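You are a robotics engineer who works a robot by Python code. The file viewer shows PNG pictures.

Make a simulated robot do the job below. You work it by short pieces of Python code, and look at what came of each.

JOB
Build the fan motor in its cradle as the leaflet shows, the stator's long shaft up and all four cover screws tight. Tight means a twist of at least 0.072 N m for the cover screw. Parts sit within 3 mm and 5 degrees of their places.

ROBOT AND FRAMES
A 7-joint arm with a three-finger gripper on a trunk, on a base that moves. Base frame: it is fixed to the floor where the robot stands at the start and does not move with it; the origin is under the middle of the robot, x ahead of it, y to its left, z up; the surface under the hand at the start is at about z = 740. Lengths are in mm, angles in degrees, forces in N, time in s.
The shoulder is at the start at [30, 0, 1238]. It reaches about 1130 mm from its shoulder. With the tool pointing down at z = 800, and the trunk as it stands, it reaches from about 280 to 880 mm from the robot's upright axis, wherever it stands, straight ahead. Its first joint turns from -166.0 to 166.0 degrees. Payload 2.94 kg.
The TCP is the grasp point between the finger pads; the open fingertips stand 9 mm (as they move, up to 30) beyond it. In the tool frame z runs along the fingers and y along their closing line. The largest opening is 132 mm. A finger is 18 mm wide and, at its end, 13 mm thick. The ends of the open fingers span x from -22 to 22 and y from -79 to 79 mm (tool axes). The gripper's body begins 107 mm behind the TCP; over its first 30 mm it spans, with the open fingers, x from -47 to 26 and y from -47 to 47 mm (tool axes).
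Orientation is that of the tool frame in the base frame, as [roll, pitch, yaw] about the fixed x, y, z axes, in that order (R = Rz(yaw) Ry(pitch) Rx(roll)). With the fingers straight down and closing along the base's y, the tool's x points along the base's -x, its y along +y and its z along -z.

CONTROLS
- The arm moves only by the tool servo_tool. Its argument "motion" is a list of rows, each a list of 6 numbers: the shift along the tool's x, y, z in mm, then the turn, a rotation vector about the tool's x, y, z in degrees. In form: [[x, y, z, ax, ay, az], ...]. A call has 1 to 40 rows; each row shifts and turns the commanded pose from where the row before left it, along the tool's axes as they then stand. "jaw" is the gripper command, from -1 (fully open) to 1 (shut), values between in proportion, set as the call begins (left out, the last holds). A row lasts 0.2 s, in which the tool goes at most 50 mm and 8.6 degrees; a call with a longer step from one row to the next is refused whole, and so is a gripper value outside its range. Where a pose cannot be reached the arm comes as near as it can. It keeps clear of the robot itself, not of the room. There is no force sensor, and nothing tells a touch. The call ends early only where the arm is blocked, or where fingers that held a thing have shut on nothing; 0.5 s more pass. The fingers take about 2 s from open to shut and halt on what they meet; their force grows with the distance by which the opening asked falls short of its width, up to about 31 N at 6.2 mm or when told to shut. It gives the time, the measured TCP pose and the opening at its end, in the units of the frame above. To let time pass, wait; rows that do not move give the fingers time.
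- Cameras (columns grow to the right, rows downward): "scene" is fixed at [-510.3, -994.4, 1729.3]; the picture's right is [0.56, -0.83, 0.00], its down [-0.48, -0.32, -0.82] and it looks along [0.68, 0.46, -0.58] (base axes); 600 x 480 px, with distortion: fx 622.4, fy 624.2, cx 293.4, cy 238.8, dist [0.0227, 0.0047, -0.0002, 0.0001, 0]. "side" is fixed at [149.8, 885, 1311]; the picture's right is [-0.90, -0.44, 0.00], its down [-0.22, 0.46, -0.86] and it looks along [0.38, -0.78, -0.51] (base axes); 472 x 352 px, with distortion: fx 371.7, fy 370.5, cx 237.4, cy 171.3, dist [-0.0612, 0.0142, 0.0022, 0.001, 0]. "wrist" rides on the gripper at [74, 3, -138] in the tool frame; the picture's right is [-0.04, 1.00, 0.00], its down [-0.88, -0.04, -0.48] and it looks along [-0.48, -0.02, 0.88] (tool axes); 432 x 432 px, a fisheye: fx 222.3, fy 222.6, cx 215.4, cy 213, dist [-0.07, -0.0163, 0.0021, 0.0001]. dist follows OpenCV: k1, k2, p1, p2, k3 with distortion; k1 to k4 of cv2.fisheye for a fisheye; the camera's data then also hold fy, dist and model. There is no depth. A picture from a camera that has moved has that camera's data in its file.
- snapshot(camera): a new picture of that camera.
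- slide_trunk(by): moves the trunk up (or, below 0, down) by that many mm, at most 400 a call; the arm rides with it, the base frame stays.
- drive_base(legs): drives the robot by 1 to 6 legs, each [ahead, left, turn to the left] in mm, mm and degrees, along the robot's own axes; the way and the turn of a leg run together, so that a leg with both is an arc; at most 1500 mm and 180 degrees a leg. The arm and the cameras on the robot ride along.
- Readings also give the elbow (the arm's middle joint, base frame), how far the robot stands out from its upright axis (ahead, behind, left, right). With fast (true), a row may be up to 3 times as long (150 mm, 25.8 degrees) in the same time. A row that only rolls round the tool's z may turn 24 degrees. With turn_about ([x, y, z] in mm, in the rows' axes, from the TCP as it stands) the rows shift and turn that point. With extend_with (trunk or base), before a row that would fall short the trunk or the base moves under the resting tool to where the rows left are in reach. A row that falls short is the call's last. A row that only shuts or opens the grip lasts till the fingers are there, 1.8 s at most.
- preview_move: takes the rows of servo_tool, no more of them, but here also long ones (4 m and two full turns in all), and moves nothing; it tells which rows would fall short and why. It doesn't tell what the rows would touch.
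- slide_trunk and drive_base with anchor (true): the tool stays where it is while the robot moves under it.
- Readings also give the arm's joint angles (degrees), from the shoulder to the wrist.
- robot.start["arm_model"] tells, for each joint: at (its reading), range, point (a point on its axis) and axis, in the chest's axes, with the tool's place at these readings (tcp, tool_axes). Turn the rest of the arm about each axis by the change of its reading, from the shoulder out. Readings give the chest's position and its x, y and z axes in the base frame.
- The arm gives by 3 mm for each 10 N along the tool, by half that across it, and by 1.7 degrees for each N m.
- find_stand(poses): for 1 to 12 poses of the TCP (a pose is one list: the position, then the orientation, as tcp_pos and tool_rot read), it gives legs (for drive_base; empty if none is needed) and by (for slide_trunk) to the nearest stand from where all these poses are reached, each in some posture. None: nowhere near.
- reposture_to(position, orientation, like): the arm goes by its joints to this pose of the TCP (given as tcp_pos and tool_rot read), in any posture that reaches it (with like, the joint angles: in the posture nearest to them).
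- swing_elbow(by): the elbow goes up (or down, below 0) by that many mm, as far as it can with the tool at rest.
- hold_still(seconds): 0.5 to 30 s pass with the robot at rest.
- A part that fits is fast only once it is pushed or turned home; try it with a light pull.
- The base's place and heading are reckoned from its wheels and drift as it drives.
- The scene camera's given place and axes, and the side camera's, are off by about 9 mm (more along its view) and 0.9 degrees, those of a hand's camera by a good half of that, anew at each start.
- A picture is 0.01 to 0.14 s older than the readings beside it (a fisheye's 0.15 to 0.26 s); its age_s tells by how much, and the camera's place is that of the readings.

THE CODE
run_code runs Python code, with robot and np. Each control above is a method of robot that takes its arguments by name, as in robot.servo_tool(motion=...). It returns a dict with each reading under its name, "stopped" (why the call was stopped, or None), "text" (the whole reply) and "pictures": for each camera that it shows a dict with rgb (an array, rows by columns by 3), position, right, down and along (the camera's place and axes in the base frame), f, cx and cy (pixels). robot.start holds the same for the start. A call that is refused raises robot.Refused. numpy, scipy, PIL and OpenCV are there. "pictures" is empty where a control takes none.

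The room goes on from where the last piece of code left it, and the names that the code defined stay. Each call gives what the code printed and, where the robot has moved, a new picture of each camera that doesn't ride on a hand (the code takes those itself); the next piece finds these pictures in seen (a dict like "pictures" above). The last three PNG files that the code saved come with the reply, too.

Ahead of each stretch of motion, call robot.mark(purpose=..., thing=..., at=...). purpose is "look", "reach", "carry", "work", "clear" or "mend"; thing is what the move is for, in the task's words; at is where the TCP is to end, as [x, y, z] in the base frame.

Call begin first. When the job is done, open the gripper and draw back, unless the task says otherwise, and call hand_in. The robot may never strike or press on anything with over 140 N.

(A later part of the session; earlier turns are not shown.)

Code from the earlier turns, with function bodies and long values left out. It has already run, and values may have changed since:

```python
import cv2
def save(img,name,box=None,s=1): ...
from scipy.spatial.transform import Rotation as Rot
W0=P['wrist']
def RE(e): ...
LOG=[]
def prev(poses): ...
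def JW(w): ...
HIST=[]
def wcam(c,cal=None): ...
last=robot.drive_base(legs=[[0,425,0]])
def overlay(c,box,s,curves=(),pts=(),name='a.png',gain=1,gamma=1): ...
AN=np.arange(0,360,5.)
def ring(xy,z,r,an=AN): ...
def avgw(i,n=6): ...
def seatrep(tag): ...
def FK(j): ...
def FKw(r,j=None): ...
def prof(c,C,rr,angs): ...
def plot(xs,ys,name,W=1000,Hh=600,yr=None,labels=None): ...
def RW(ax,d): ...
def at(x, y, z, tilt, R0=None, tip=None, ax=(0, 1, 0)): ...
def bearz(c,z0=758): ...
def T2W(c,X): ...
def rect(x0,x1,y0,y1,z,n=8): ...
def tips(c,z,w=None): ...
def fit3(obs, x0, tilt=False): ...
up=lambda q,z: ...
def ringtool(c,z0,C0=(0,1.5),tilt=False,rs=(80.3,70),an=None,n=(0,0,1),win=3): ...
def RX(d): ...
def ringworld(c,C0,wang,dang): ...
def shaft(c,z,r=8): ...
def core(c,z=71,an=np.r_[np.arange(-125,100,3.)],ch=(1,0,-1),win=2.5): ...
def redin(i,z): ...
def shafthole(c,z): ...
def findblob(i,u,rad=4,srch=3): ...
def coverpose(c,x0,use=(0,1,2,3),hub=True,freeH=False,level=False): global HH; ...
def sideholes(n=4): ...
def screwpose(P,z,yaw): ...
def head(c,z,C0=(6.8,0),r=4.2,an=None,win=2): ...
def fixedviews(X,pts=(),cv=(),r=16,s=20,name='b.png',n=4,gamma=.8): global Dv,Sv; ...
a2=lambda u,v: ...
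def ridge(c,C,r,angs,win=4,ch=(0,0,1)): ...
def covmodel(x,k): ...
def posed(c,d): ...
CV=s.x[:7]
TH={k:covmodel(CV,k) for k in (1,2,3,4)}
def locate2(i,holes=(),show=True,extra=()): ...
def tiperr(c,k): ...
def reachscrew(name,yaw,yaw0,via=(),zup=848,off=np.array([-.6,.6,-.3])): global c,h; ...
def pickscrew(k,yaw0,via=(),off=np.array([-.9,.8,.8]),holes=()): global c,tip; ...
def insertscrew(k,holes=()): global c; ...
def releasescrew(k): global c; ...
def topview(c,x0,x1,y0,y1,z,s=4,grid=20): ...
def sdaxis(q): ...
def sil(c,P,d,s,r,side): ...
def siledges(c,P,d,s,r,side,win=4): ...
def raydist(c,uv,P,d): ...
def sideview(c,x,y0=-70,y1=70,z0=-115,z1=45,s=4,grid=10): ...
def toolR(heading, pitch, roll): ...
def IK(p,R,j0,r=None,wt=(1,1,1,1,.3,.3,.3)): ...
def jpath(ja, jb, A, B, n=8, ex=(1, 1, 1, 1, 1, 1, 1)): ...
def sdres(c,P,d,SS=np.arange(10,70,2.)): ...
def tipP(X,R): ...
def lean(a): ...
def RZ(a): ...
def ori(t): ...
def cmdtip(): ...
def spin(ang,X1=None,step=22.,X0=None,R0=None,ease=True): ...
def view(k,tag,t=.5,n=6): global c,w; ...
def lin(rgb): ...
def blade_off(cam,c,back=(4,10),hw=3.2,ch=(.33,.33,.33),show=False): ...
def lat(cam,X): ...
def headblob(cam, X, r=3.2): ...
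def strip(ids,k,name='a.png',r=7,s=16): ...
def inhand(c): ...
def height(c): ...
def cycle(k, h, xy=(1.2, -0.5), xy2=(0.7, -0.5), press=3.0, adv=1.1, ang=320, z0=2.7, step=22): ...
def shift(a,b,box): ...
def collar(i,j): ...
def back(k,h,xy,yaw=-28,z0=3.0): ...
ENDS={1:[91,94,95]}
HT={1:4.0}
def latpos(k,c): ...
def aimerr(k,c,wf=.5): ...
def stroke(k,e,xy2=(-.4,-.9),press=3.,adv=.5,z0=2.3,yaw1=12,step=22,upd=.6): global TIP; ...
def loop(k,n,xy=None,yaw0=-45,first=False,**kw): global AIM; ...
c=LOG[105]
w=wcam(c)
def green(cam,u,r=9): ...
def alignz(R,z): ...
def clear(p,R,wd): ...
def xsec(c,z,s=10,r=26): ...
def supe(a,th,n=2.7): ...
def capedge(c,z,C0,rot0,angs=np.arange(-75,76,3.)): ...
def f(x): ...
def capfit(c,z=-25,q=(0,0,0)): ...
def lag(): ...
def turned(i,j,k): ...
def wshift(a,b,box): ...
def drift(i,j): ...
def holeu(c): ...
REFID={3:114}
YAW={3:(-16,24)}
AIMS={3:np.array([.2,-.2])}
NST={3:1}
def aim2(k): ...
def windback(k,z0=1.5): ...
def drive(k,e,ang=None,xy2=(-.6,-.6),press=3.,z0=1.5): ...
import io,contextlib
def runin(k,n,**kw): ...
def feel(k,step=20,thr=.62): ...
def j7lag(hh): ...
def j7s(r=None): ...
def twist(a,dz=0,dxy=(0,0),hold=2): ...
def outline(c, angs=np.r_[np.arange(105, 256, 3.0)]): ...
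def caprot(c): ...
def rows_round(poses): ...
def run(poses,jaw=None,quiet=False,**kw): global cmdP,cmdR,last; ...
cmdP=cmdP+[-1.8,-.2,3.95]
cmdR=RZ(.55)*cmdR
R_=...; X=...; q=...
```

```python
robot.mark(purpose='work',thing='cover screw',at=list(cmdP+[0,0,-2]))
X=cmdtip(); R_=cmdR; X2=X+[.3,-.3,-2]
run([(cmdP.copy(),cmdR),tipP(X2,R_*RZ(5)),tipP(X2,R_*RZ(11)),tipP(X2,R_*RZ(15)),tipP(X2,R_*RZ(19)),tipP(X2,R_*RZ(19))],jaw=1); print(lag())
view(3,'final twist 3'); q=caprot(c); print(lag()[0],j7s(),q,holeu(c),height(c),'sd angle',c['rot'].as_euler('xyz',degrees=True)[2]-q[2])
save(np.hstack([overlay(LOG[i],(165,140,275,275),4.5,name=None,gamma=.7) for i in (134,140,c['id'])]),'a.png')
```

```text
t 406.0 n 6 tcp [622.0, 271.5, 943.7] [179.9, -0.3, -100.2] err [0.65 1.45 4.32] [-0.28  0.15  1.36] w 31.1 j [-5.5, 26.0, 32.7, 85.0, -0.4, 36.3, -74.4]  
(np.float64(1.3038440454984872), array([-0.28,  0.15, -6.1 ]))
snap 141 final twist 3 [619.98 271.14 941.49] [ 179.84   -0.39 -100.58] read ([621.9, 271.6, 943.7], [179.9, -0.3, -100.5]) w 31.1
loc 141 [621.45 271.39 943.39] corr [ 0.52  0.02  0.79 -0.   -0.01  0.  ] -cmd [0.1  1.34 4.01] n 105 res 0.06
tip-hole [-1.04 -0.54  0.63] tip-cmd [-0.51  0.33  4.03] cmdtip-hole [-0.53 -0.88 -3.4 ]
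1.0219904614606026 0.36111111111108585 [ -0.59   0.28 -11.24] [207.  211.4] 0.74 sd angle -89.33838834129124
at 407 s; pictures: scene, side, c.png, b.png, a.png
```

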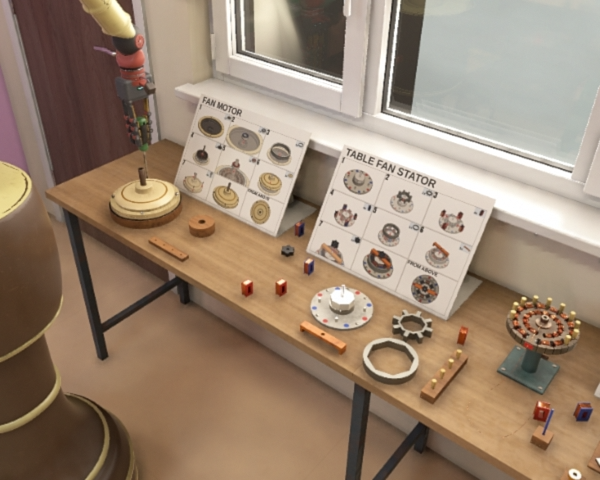

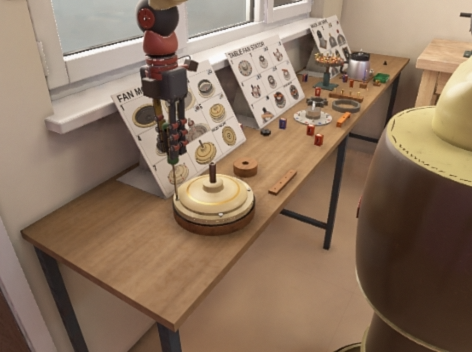

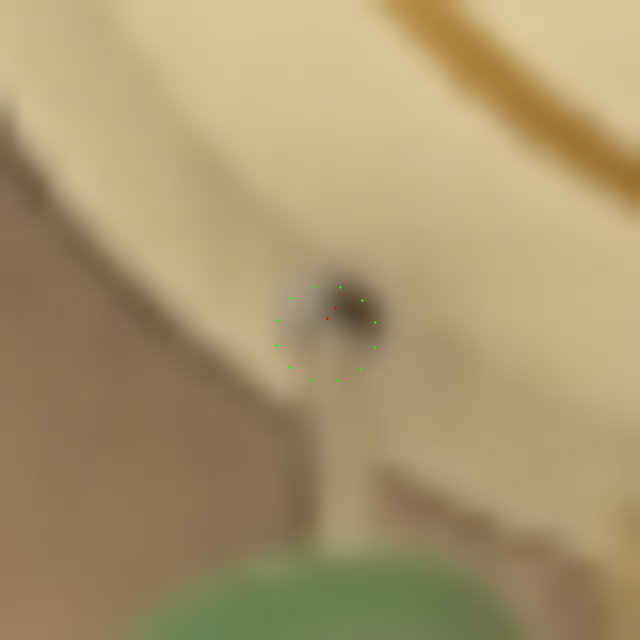

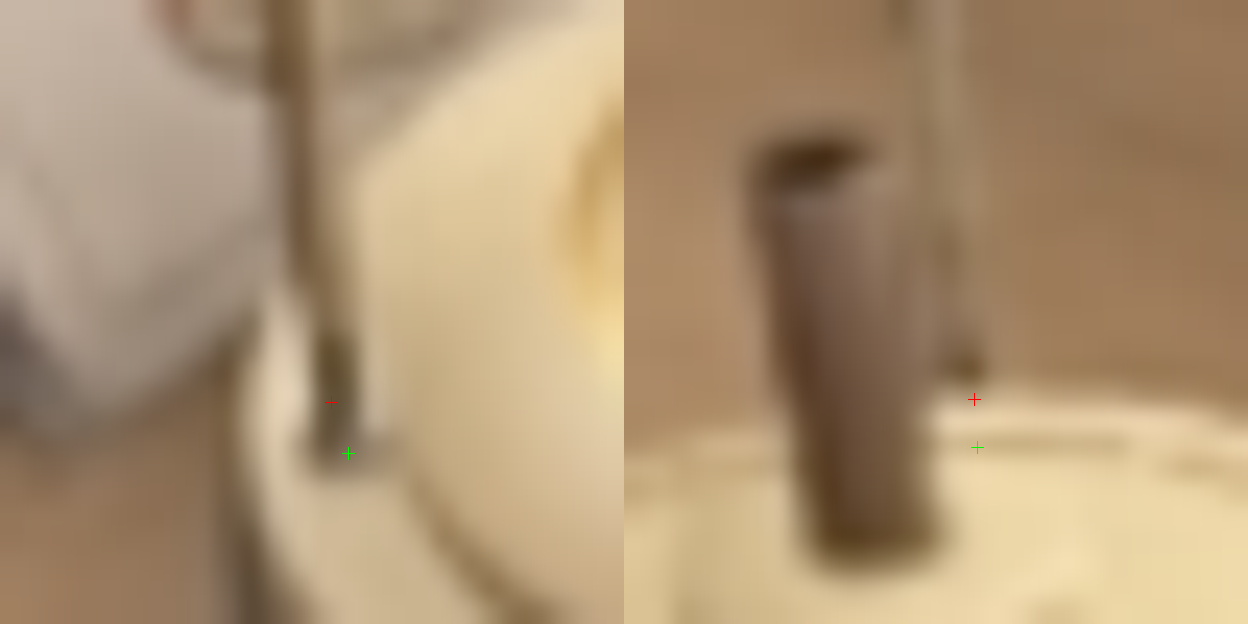

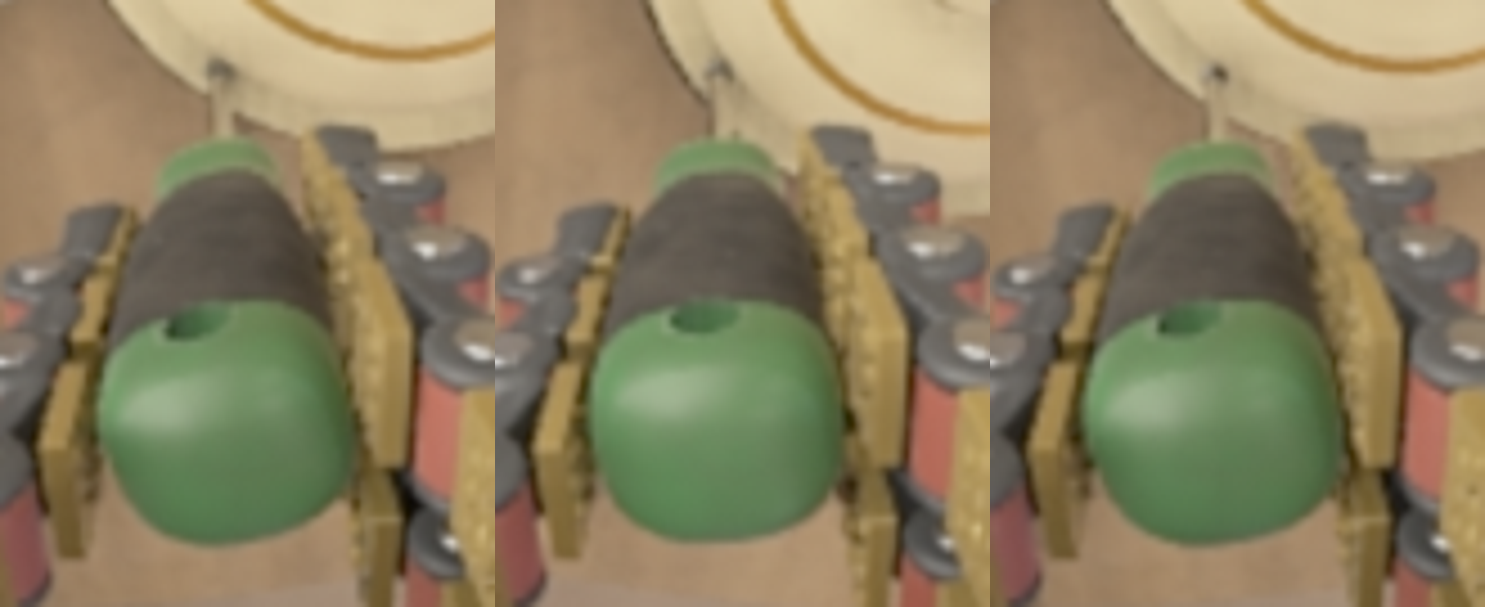

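```python
TIP=np.array([.3,0.,160.9])
YAW[2]=(-13,57)
def moveto(k0,k1,da,N,rin,lift,ease=5):
    X=cmdtip(); R_=cmdR*RZ(-ease)
    ps=[tipP(X+[0,0,1],R_),tipP(X+[0,0,5],R_),tipP(X+[0,0,12],R_)]
    ang=(YAW[k1][0]-R_.as_euler('xyz',degrees=True)[2]+20)%360-20; a0=np.arctan2(*(TH[k0][:2]-CV[:2])[::-1]); Xe=TH[k1]+[0,-.4,12]
    pe=np.array([CV[0]+91.3*np.cos(a0+np.radians(da)),CV[1]+91.3*np.sin(a0+np.radians(da))]); p0=CV[:2]+91.3*np.array([np.cos(a0),np.sin(a0)])
    for i in range(1,N+1):
        t=i/N; s=t*t*(3-2*t); s2=np.clip((t-.06)/.86,0,1); s2=s2*s2*(3-2*s2); a=a0+np.radians(da)*s2; r=91.3-rin*np.sin(np.pi*s2); z=X[2]+12+(Xe[2]-X[2]-12)*s+lift*abs(np.sin(np.pi*t))**.8
        xy=CV[:2]+r*np.array([np.cos(a),np.sin(a)])+(X[:2]-p0)*(1-s2)+(Xe[:2]-pe)*s2
        ps.append(tipP(np.r_[xy,z],R_*RZ(-ang*(.5*s+.5*t))))
    for p,R in ps: x=p+R.apply(TIP); print(x[2].round(),np.linalg.norm(x[:2]-CV[:2]).round(),end=' | ')
    t_=prev(ps); print(ang,t_)
    if t_.startswith('every'):
        robot.mark(purpose='carry',thing='screwdriver',at=list(ps[-1][0]))
        run(ps,fast=True); view(k1,'over %d'%k1); print(lag()[0],caprot(c),height(c),'lat',latpos(k1,c))
        overlay(w,(100,40,330,270),4.5,[ring(CV[:2],CV[5],CV[4],AN[::3])],[T2W(c,TIP)],name='a.png')
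moveto(3,2,90,9,6,24)
```

```text
779.0 91.0 | 783.0 91.0 | 790.0 91.0 | 801.0 91.0 | 808.0 89.0 | 813.0 87.0 | 815.0 85.0 | 816.0 85.0 | 814.0 87.0 | 810.0 90.0 | 803.0 91.0 | 793.0 91.0 | 83.56111111111112 every row is in reach
t 409.3 n 12 tcp [494.7, 283.5, 954.6] [179.8, 0.2, -13.3] err [ 2.32 -1.09  0.52] [-0.15  0.24 -0.3 ] w 31.1 j [-8.4, 10.5, 39.1, 103.3, 0.0, 27.1, -158.6]  
snap 142 over 2 [492.75 284.37 954.1 ] [179.77   0.16 -12.97] read ([494.0, 284.7, 955.2], [179.8, 0.1, -12.9]) w 31.1
loc 142 [492.56 284.56 955.94] corr [-0.82  0.03  1.29 -0.01  0.01 -0.01] -cmd [ 0.18 -0.02  1.86] n 91 res 0.05
tip-hole [-0.44 -1.   13.87] tip-cmd [-0.44 -0.58  1.86] cmdtip-hole [ 0.   -0.42 12.  ]
0.06687604834346828 [-0.59  0.51 -9.74] 14.02 lat [1.03 1.05]
at 410 s; pictures: scene, side, c.png, b.png, a.png
```

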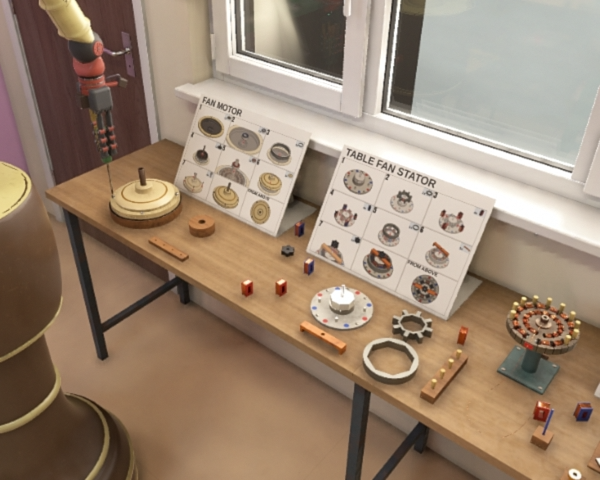

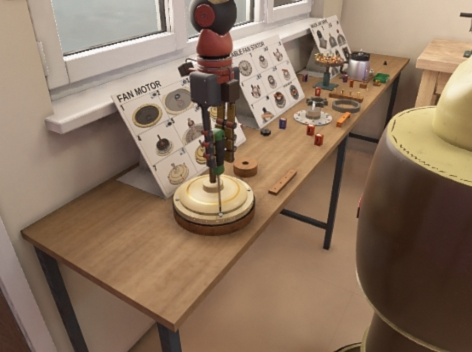

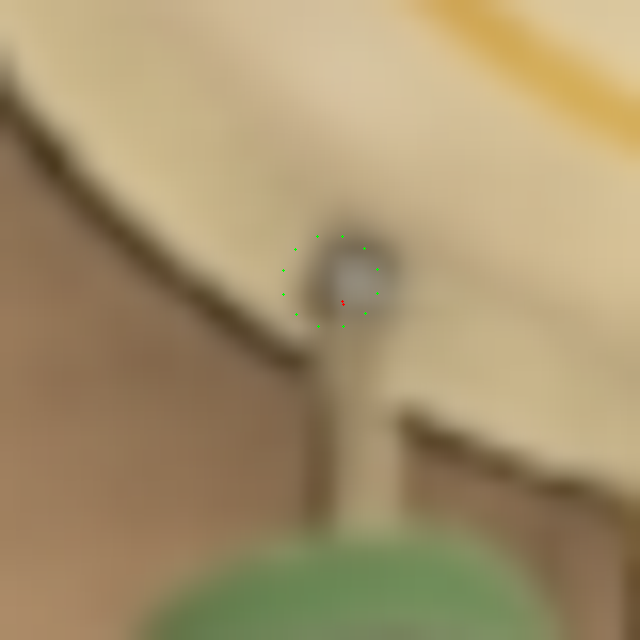

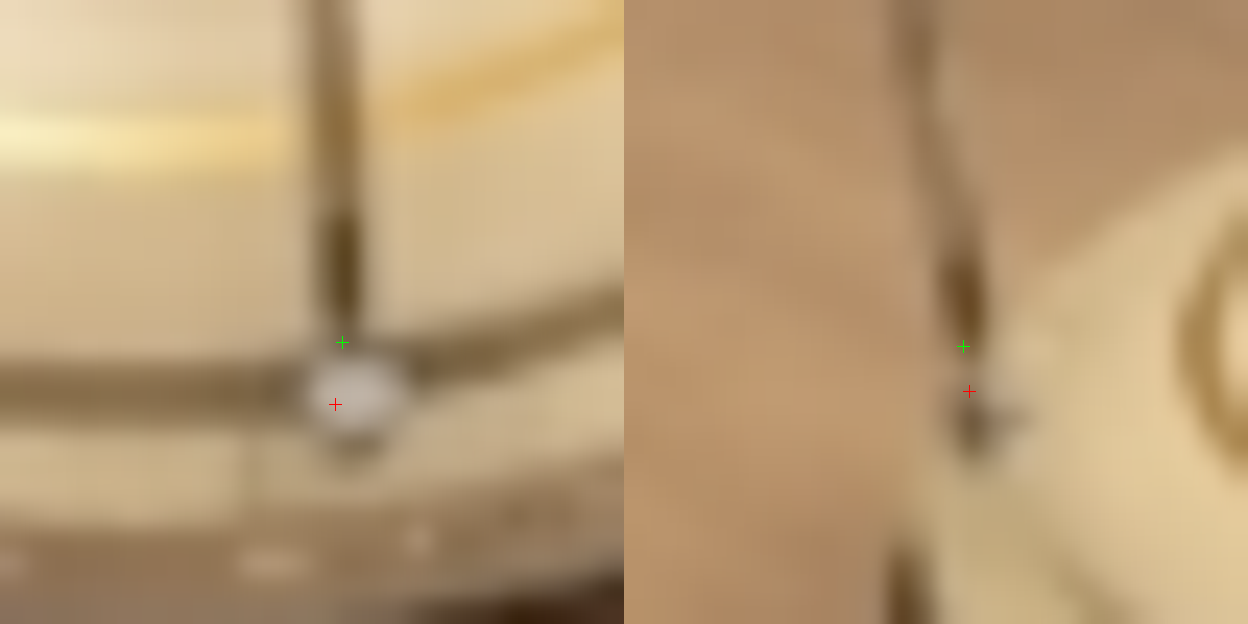

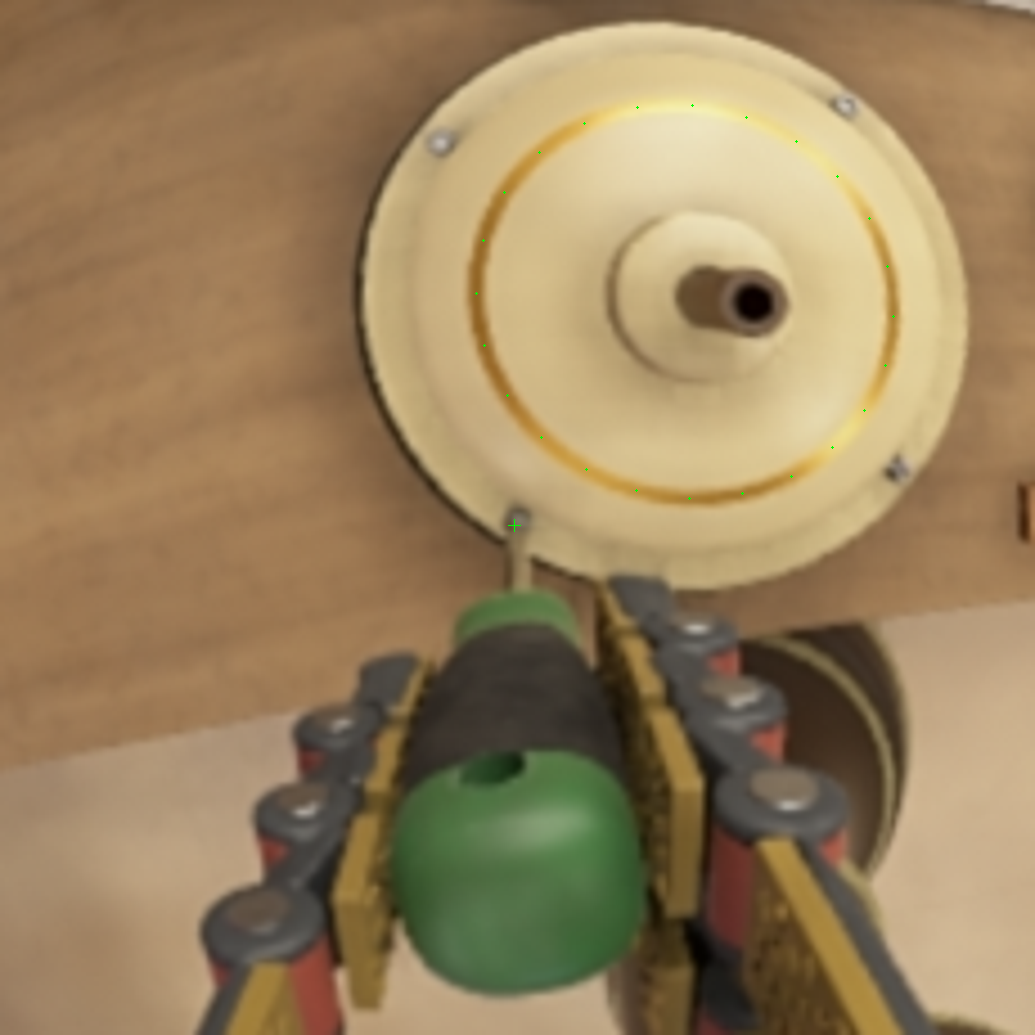

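```python
print(turned(113,141,2),turned(113,141,1),turned(113,142,1),turned(113,142,4))
def heads(ids,name='a.png'):
    im=np.vstack([np.hstack([topview(wcam(LOG[i]),TH[k][0]-12,TH[k][0]+11.99,TH[k][1]-11.99,TH[k][1]+12,CV[2]+(2 if k in DONE else 6),s=10,grid=1000)[:240,:240] for k in (1,2,3,4)]) for i in ids])
    for a in range(4):
        for b_ in range(len(ids)): cv2.circle(im,(120+240*a,120+240*b_),43,(0,255,0),1)
    save(im,name)
DONE=[1,3]
def first(k,e):
    X=cmdtip(); Hk=TH[k]; A=X[:2]-e
    robot.mark(purpose='work',thing='cover screw',at=list(tipP([A[0],A[1],Hk[2]+3],cmdR)[0]))
    run([tipP([A[0],A[1],Hk[2]+z],cmdR) for z in (11,8.5,5.5,3)]); view(k,'engaged'); print(height(c),lag()[0],latpos(k,c),collar(c['id']-1,c['id'])); REFID[k]=c['id']; AIMS[k]=A-Hk[:2]
    run(spin((YAW[k][0]-YAW[k][1])%360,np.r_[A,Hk[2]+.5],step=22),fast=True); view(k,'stroke'); print(height(c),lag()[0],caprot(c),latpos(k,c),collar(c['id']-1,c['id'])); ENDS[k]=[c['id']]; NST[k]=1; HT[k]=4.6
    strip([c['id']-2,c['id']-1,c['id']],k)
first(2,np.array([.3,.6])); heads([142,143,144],'c.png')
```

```text
[ 0.02 -1.74] [0.06 0.09] [0.06 0.17] [ 0.13 -0.05]
t 410.9 n 4 tcp [492.9, 284.0, 947.6] [179.9, 0.3, -13.0] err [0.88 0.05 2.52] [-0.03  0.31  0.  ] w 31.1 j [-8.3, 11.6, 39.5, 102.8, 0.2, 26.1, -159.3]  
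snap 143 engaged [492.97 283.18 946.88] [179.93   0.3  -13.09] read ([492.9, 284.0, 947.6], [179.9, 0.3, -13.0]) w 31.1
loc 143 [493.05 284.71 948.27] corr [ 0.11  1.12  1.03  0.01 -0.01  0.01] -cmd [1.02 0.76 3.19] n 93 res 0.04
tip-hole [-0.17 -0.28  6.2 ] tip-cmd [0.18 0.78 3.19] cmdtip-hole [-0.35 -1.06  3.  ]
6.33 -0.04437354500986579 [1.54 0.59] (array([-0.27, -0.23, -7.53]), [array([-0.2, -0.2]), array([-0.1,  0.2])])
t 414.9 n 15 tcp [492.8, 284.3, 945.0] [-179.9, 0.1, 56.9] err [0.58 0.64 2.42] [-0.03  0.14 -0.1 ] w 31.1 j [-8.4, 11.8, 39.6, 102.7, 0.1, 25.9, 131.0]  
snap 144 stroke [493.64 284.66 946.02] [-179.94    0.17   56.8 ] read ([492.9, 284.4, 945.0], [-179.8, 0.1, 56.9]) w 31.1
loc 144 [493.3  285.36 946.43] corr [ 0.03  0.82  0.92 -0.01 -0.01  0.01] -cmd [1.08 1.7  3.85] n 56 res 0.06
tip-hole [0.44 0.34 4.35] tip-cmd [0.72 1.37 3.85] cmdtip-hole [-0.28 -1.03  0.5 ]
4.72 -0.14863841401868777 [ -0.32   0.71 -10.5 ] [0.65 0.88] (array([-0.87,  2.54, -1.14]), [array([0. , 0.1]), array([ 0., -0.])])
at 415 s; pictures: scene, side, b.png, a.png, c.png
```

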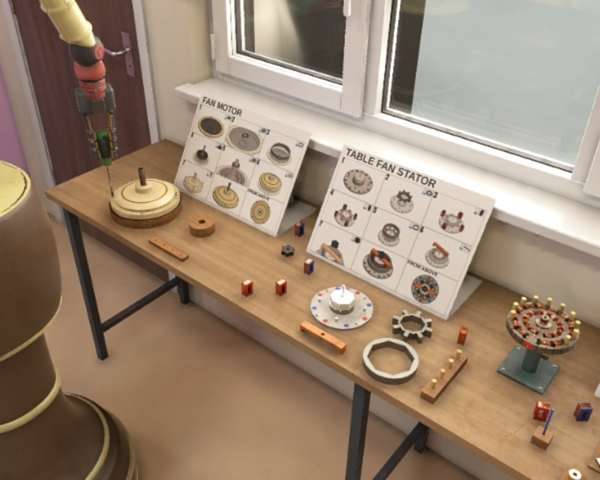

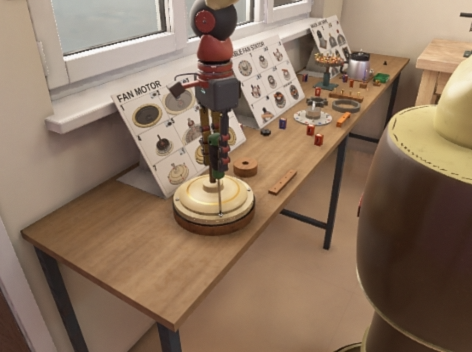

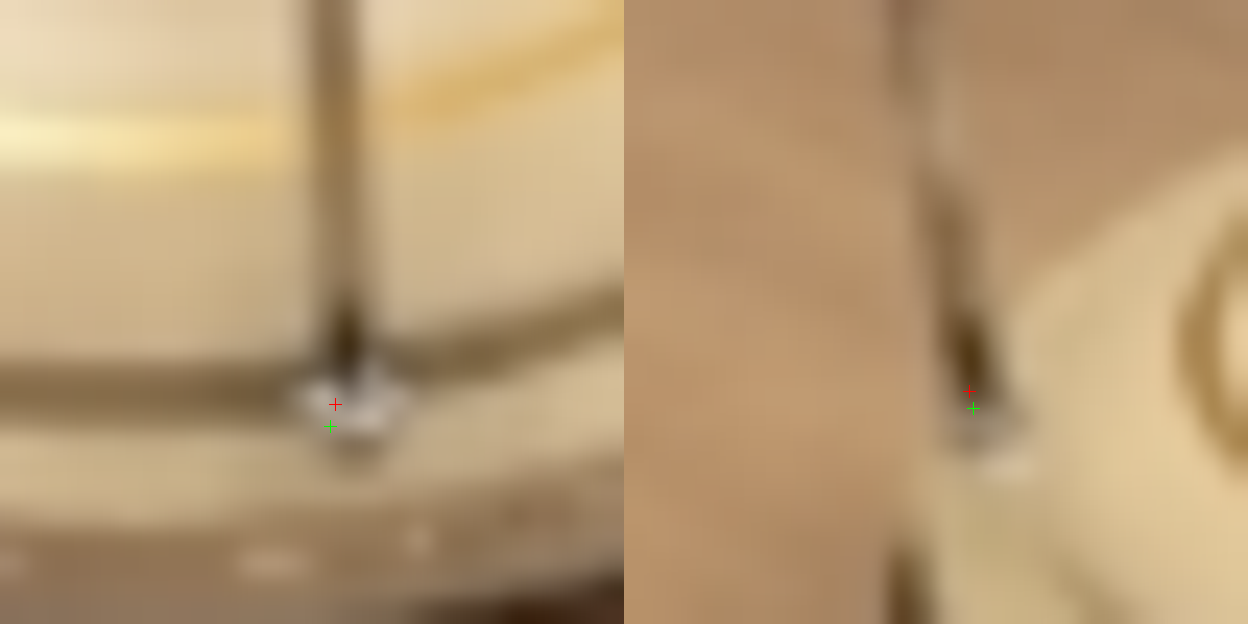

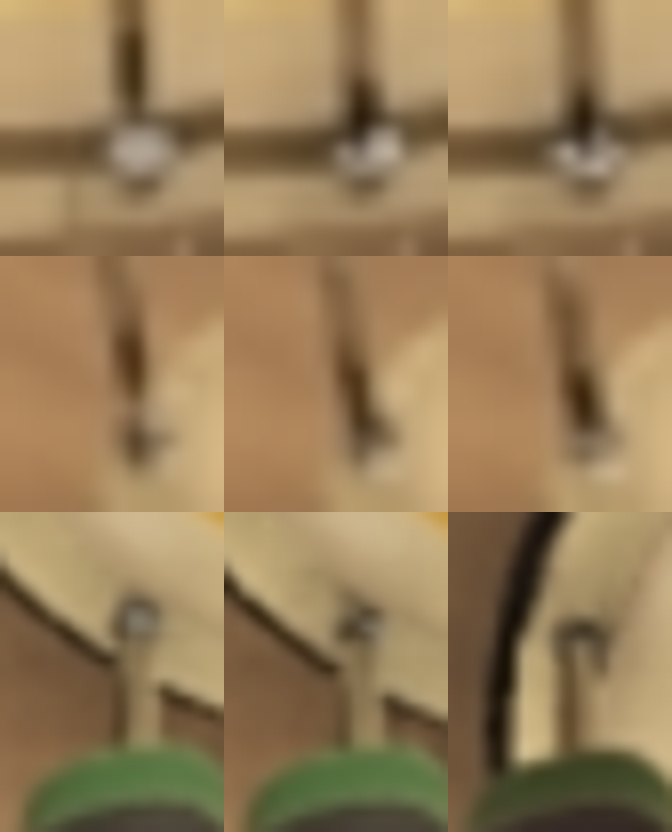

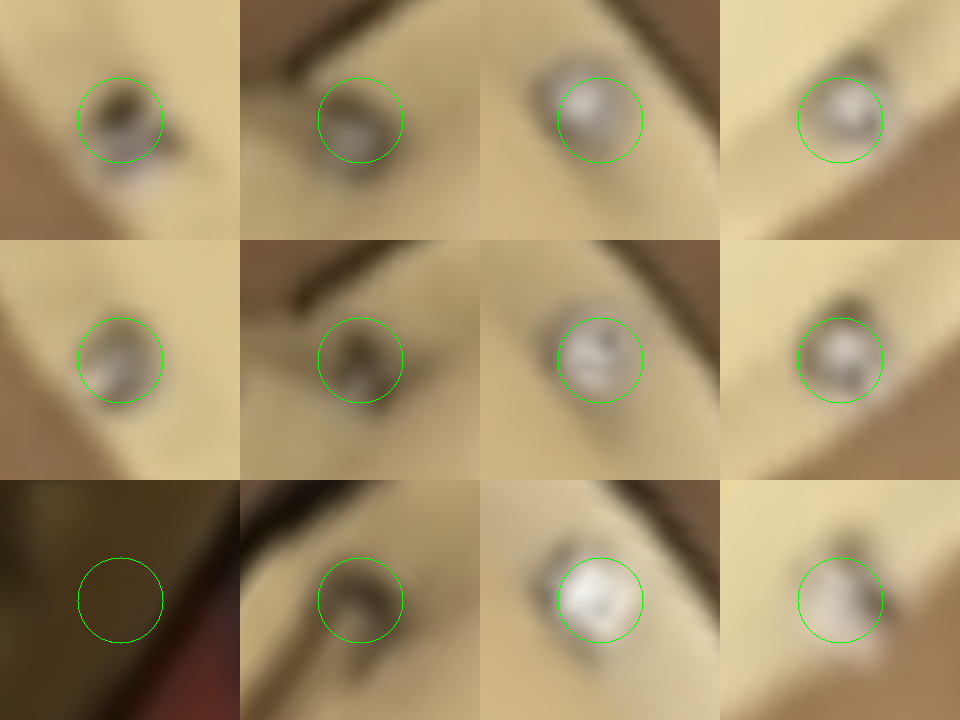

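```python
runin(2,3,xy2=(-.6,-1.0),press=2.6)
```

```text
aim ring [-2.08  1.07] collar [-2.67  1.39] drift [-1.13 -0.76] lat [ 1.24 -2.3 ]
large aim error
at 419 s; pictures: scene, side, c.png, b.png, a.png
```

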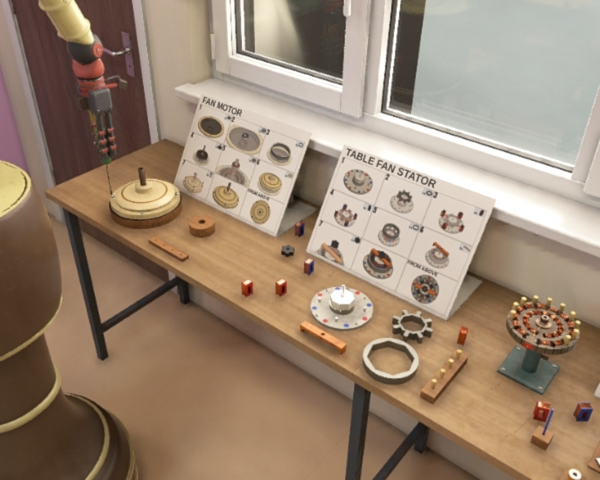

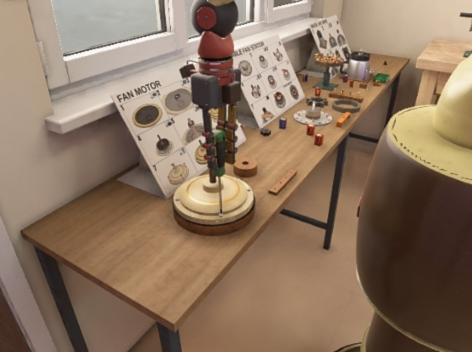

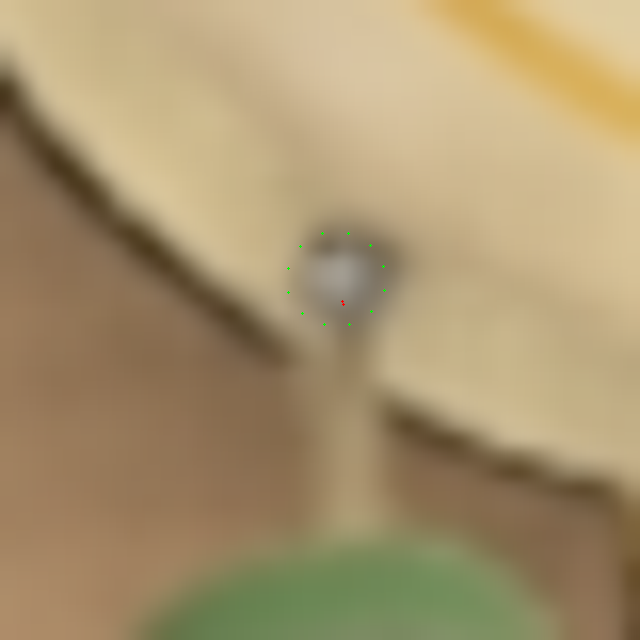

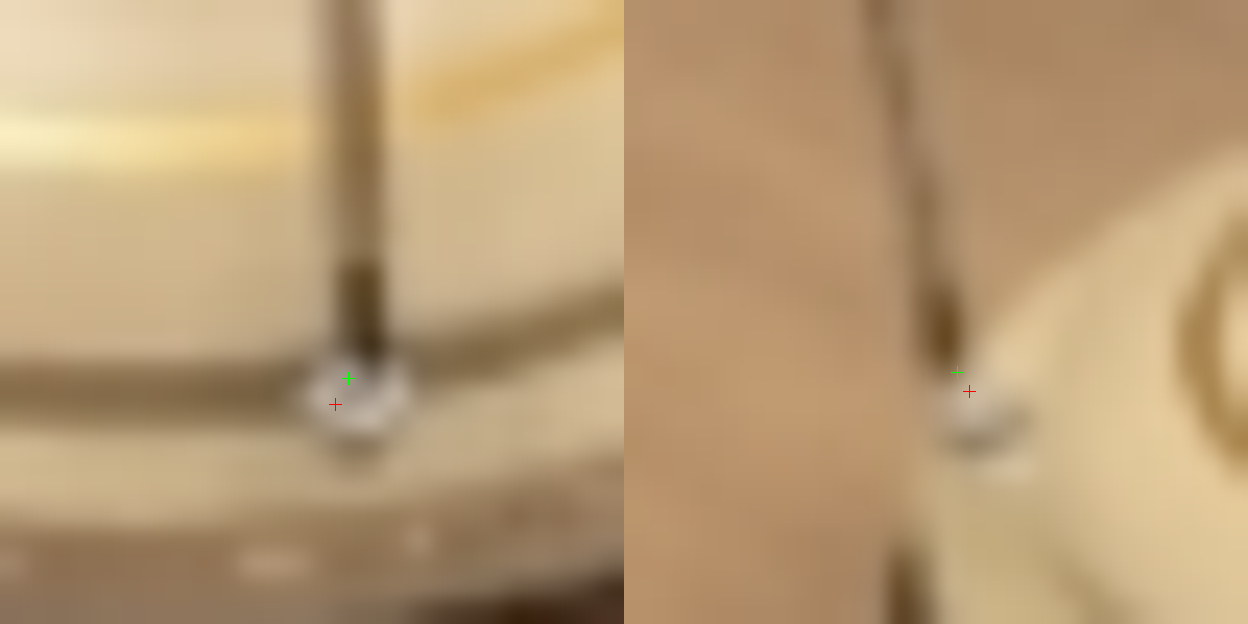

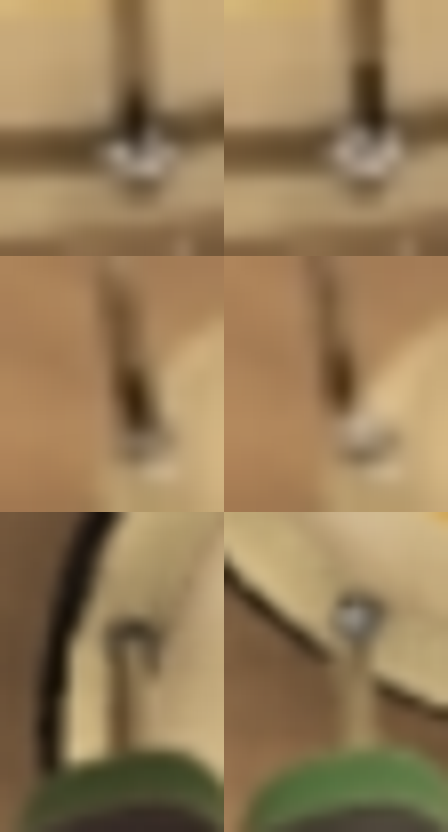

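```python
dz,l=drive(2,np.array([-2.2,1.1]),xy2=(-.6,-1.4),press=2.6)
if -.85<dz<-.3 and l<.6: runin(2,2,xy2=(-.6,-1.4),press=2.6)
```

```text
>>> stroke 2 id 146 dz -0.77 total [-0.66 -0.   -0.77] h 4.28 lag -0.27 cap [-0.67  0.39] hole [208.5 211. ] drift [0.62 0.19] err [0.87 1.87 3.96] t 424.2
aim ring [1.22 0.41] collar [1.05 0.45] drift [-0.5 -0.7] lat [-1.06 -0.02]
>>> stroke 3 id 148 dz -0.56 total [-0.83 -0.03 -1.32] h 3.65 lag -0.22 cap [-0.7   0.56] hole [209. 211.] drift [1.04 0.44] err [0.48 1.68 3.88] t 433.1
aim ring [0.52 0.52] collar [0.5  0.19] drift [-0.05 -0.74] lat [-0.59  0.12]
>>> stroke 4 id 150 dz -0.47 total [-0.73 -0.13 -1.8 ] h 2.66 lag -0.24 cap [-0.79  0.5 ] hole [208.5 211. ] drift [1.14 0.2 ] err [0.62 1.68 3.44] t 442.1
at 442 s; pictures: scene, side, c.png, b.png, a.png
```

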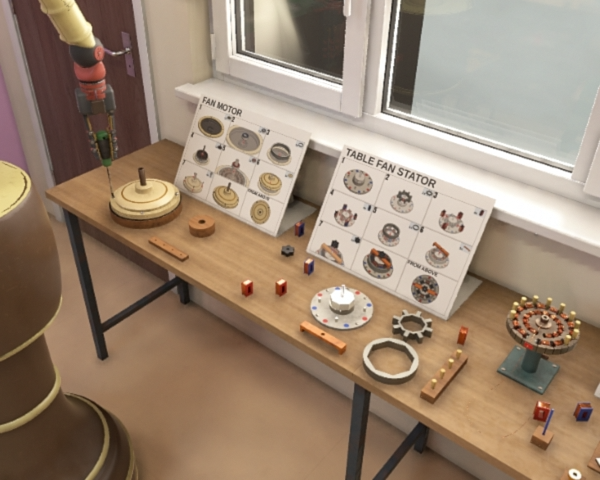

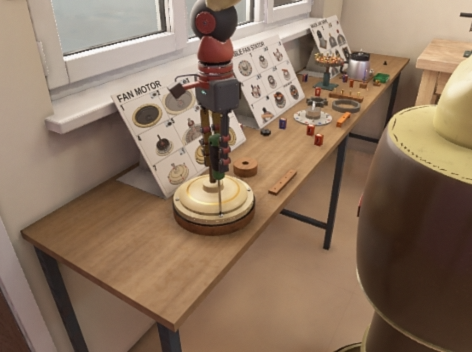

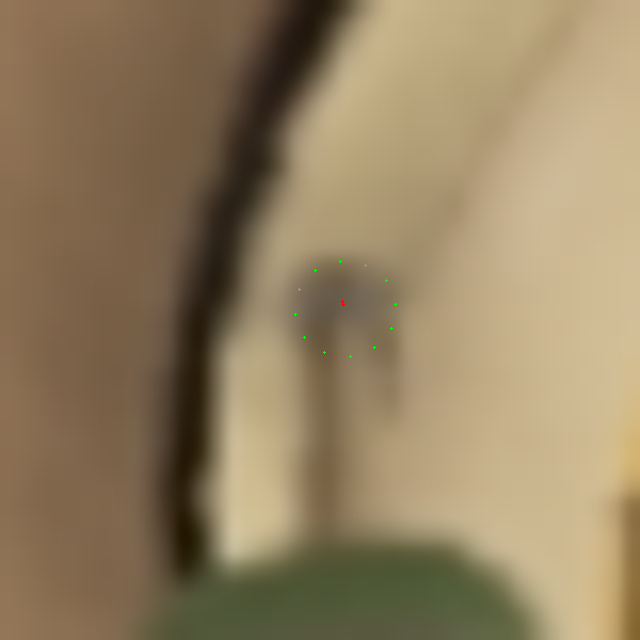

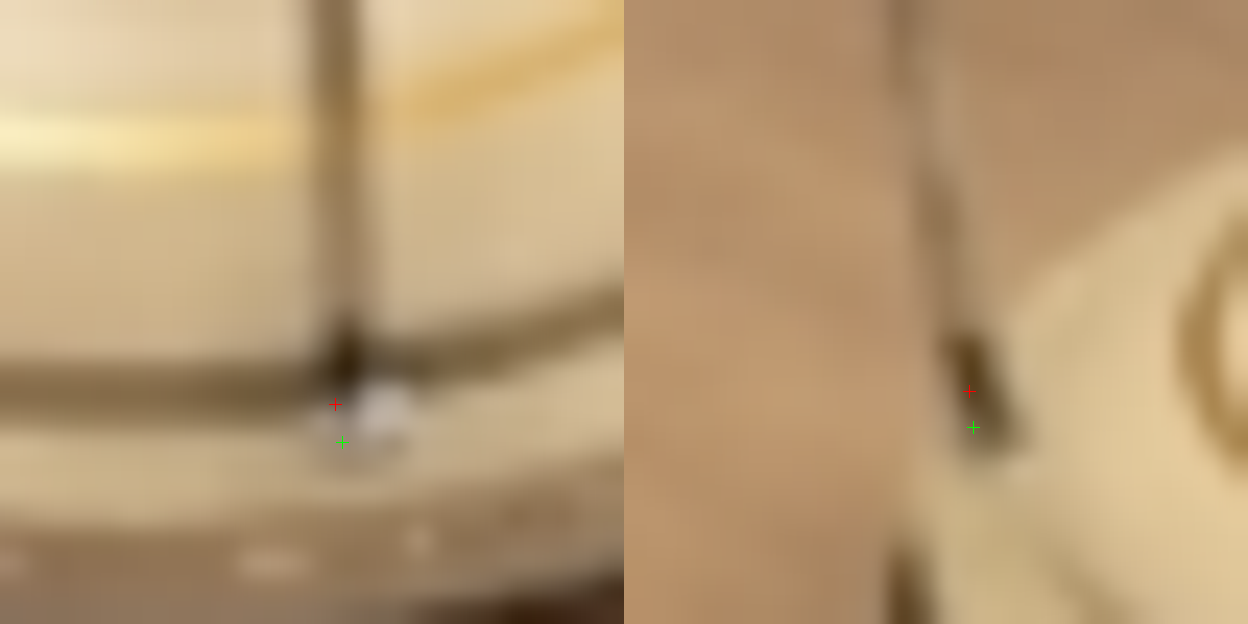

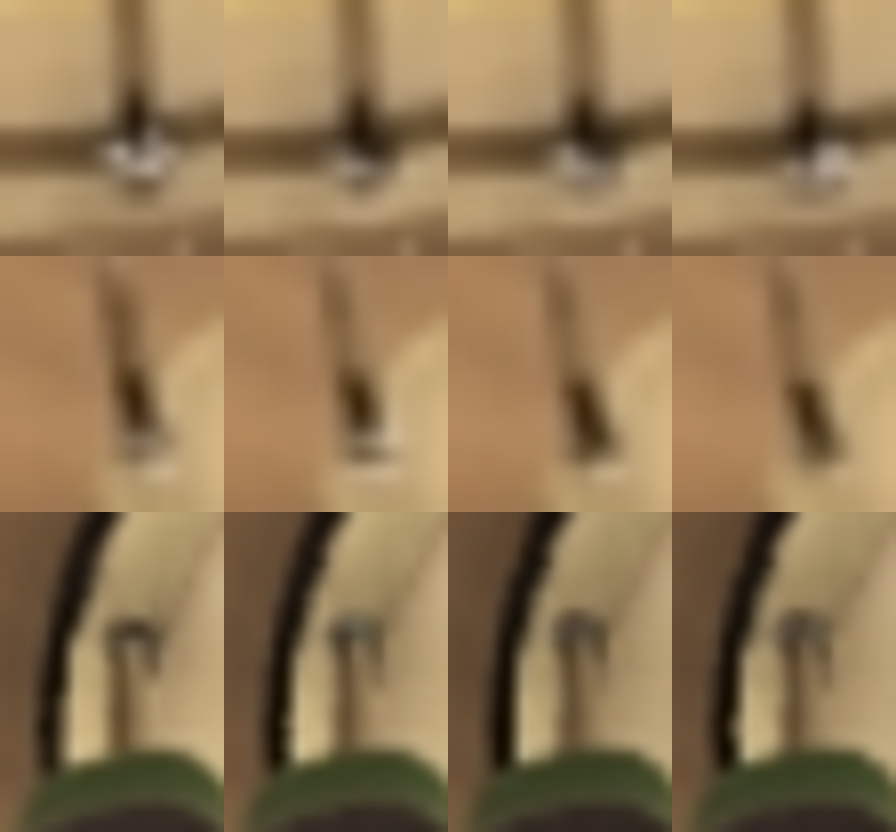

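```python
runin(2,2,xy2=(-.6,-1.4),press=2.6)
```

```text
aim ring [-0.49 -0.78] collar [-0.61 -0.9 ] drift [-0.17 -0.95] lat [1.1  0.36]
>>> stroke 5 id 152 dz -0.85 total [-0.69 -0.21 -2.64] h 2.31 lag -0.09 cap [-0.67  0.68] hole [208.5 211. ] drift [0.79 0.16] err [0.44 1.41 3.61] t 451.0
aim ring [-0.02  0.19] collar [-0.26 -0.33] drift [-0.37 -0.82] lat [ 0.35 -0.03]
>>> stroke 6 id 154 dz -0.53 total [-0.6  -0.23 -3.17] h 1.48 lag -0.26 cap [-0.79  0.51] hole [209. 211.] drift [1.   0.12] err [0.75 1.19 3.26] t 459.8
at 460 s; pictures: scene, side, c.png, b.png, a.png
```

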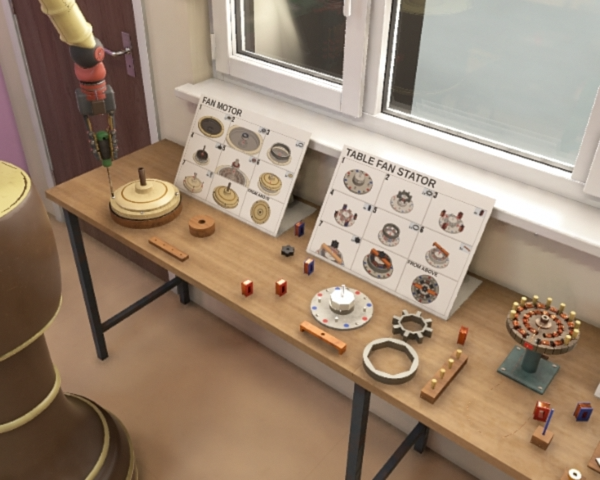

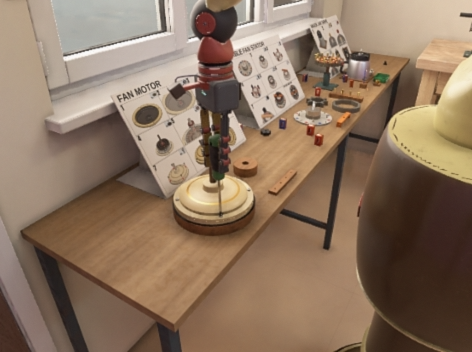

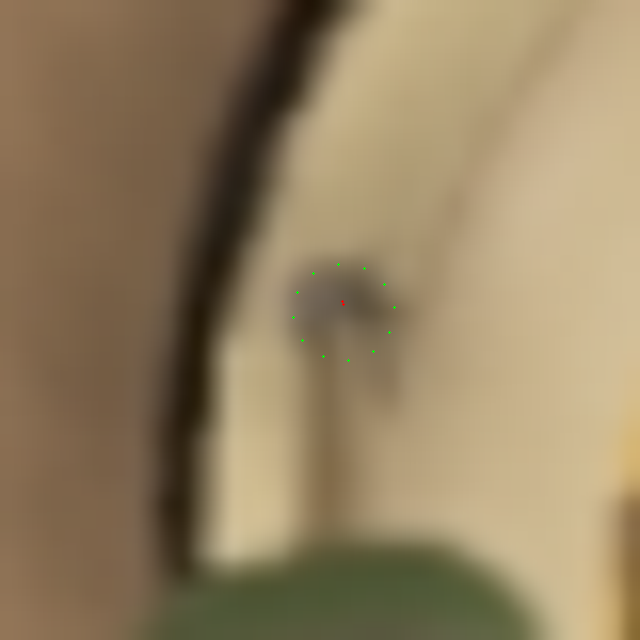

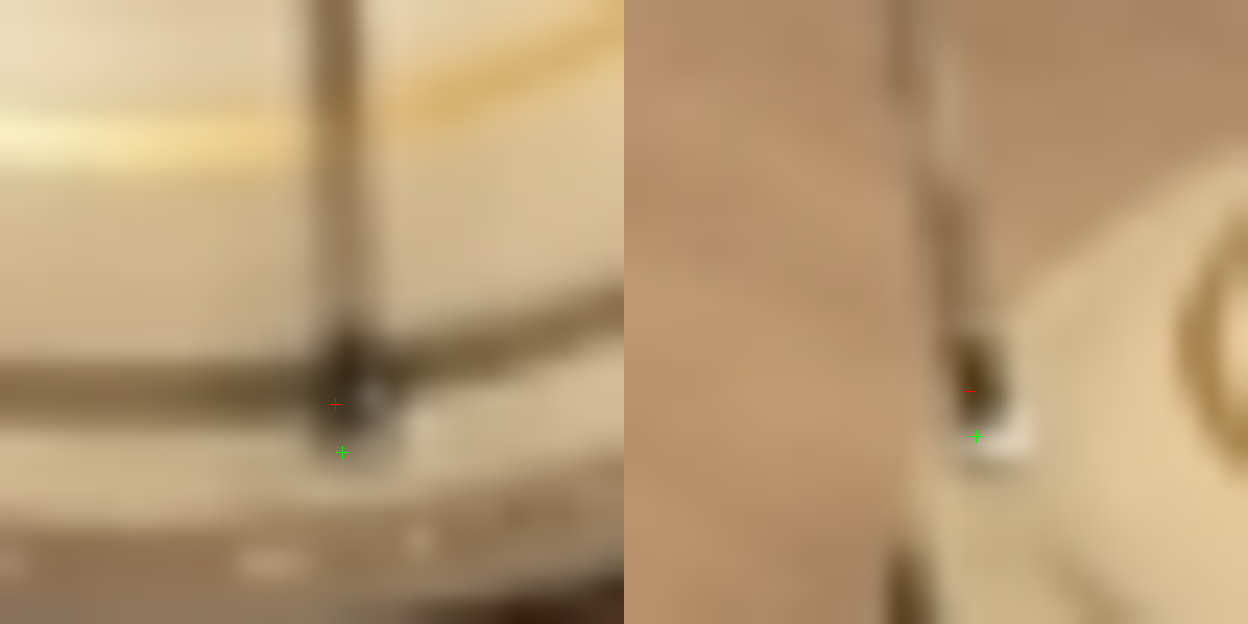

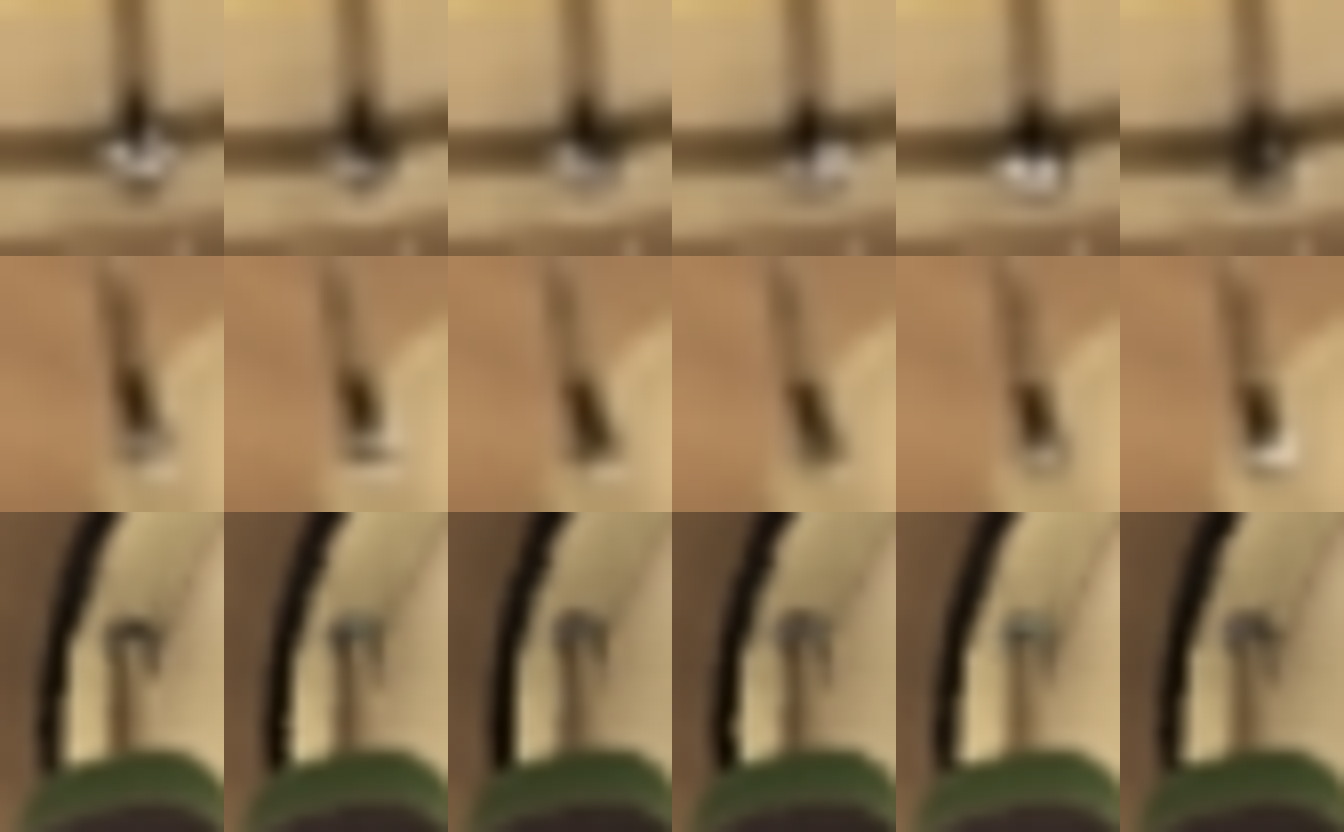

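```python
def feel(k,step=18,thr=.55):
    robot.mark(purpose='work',thing='cover screw',at=list(cmdP))
    while True:
        left=(cmdR.as_euler('xyz',degrees=True)[2]-YAW[k][1]+1)%360-1
        if left<2: return False
        X=cmdtip()+[0,0,-.04]; R_=cmdR*RZ(left/np.ceil(left/step-.01))
        run([tipP(X,R_)]*3,quiet=True,fast=True); l,q=lag(); c_=robot.snapshot(camera='wrist')['pictures']['wrist']; q=caprot(c_)
        print('yaw %.0f lag %.2f'%(cmdR.as_euler('xyz',degrees=True)[2],l),'cap',q,holeu(c_),'w',last['gripper_width'],'err',np.array(last['tcp_pos'])-cmdP,'t',last['t'])
        if l>thr or q[2]<ROT0-5.5 or last['gripper_width']>W0+.3 or last['stopped']: return True
def report(k,tag,ids):
    with contextlib.redirect_stdout(io.StringIO()): view(k,tag)
    q=caprot(c); print('id',c['id'],'lag %.2f'%lag()[0],'cap',q,holeu(c),'h',height(c),'err',c['tcp']-cmdP,'sd angle %.1f'%(c['rot'].as_euler('xyz',degrees=True)[2]-q[2]))
    save(np.hstack([overlay(LOG[i],(165,140,275,275),4.5,name=None,gamma=.7) for i in list(ids)+[c['id']]]),'a.png')
ROT0=np.mean([caprot(LOG[i])[2] for i in range(149,155)]); W0=last['gripper_width']; print(ROT0,W0)
e=windback(2)
if np.linalg.norm(e)<2.5:
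    dz,l=drive(2,e,ang=110,xy2=(-.6,-1.4),press=3.2)
    print(l>.55 or feel(2,20)); report(2,'stroke 7',[154,c['id']])
```

```text
-10.196576509832058 31.1
aim ring [1.9  0.94] collar [1.26 0.23] drift [-0.07 -0.85] lat [-1.98  1.25]
>>> stroke 7 id 156 dz nan total [-2.09 -2.59 -4.02] h 0.78 lag -0.08 cap [-1.12  0.22] hole [208. 212.] drift [1.96 0.49] err [0.05 1.38 3.71] t 466.7
yaw -143 lag -0.34 cap [-1.16  0.21 -9.65] [207.5 212. ] w 31.1 err [ 0.92 -0.25  2.52] t 467.5
yaw -163 lag -0.15 cap [ -1.14   0.49 -11.13] [207.5 212. ] w 31.1 err [ 0.76 -1.27  3.52] t 468.1
yaw 177 lag -0.10 cap [ -1.26   0.38 -11.82] [209. 212.] w 31.1 err [ 1.23 -1.17  3.42] t 468.8
yaw 157 lag -0.12 cap [-1.16  0.55 -9.56] [208.5 212. ] w 31.1 err [ 1.14 -1.17  3.42] t 469.5
yaw 137 lag -0.40 cap [ -1.15   0.61 -10.14] [208.5 212. ] w 31.1 err [ 0.78 -1.28  3.42] t 470.2
yaw 117 lag -0.18 cap [ -1.03   0.69 -12.15] [208.5 212. ] w 31.1 err [ 0.74 -0.81  3.32] t 470.9
yaw 97 lag -0.42 cap [-0.94  0.67 -9.22] [208.5 212. ] w 31.1 err [ 0.43 -0.96  3.32] t 471.6
yaw 77 lag -0.05 cap [ -0.83   0.71 -14.62] [208.5 212. ] w 31.1 err [ 0.83 -0.85  3.32] t 472.3
yaw 57 lag 0.69 cap [ -1.     0.55 -14.74] [208.5 211.6] w 31.1 err [ 1.13 -0.57  3.32] t 473.0
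True
id 157 lag 0.51 cap [ -0.9    0.74 -13.25] [208.5 211.4] h 0.73 err [1.29 1.5  3.42] sd angle 70.8
at 474 s; pictures: scene, side, c.png, b.png, a.png
```

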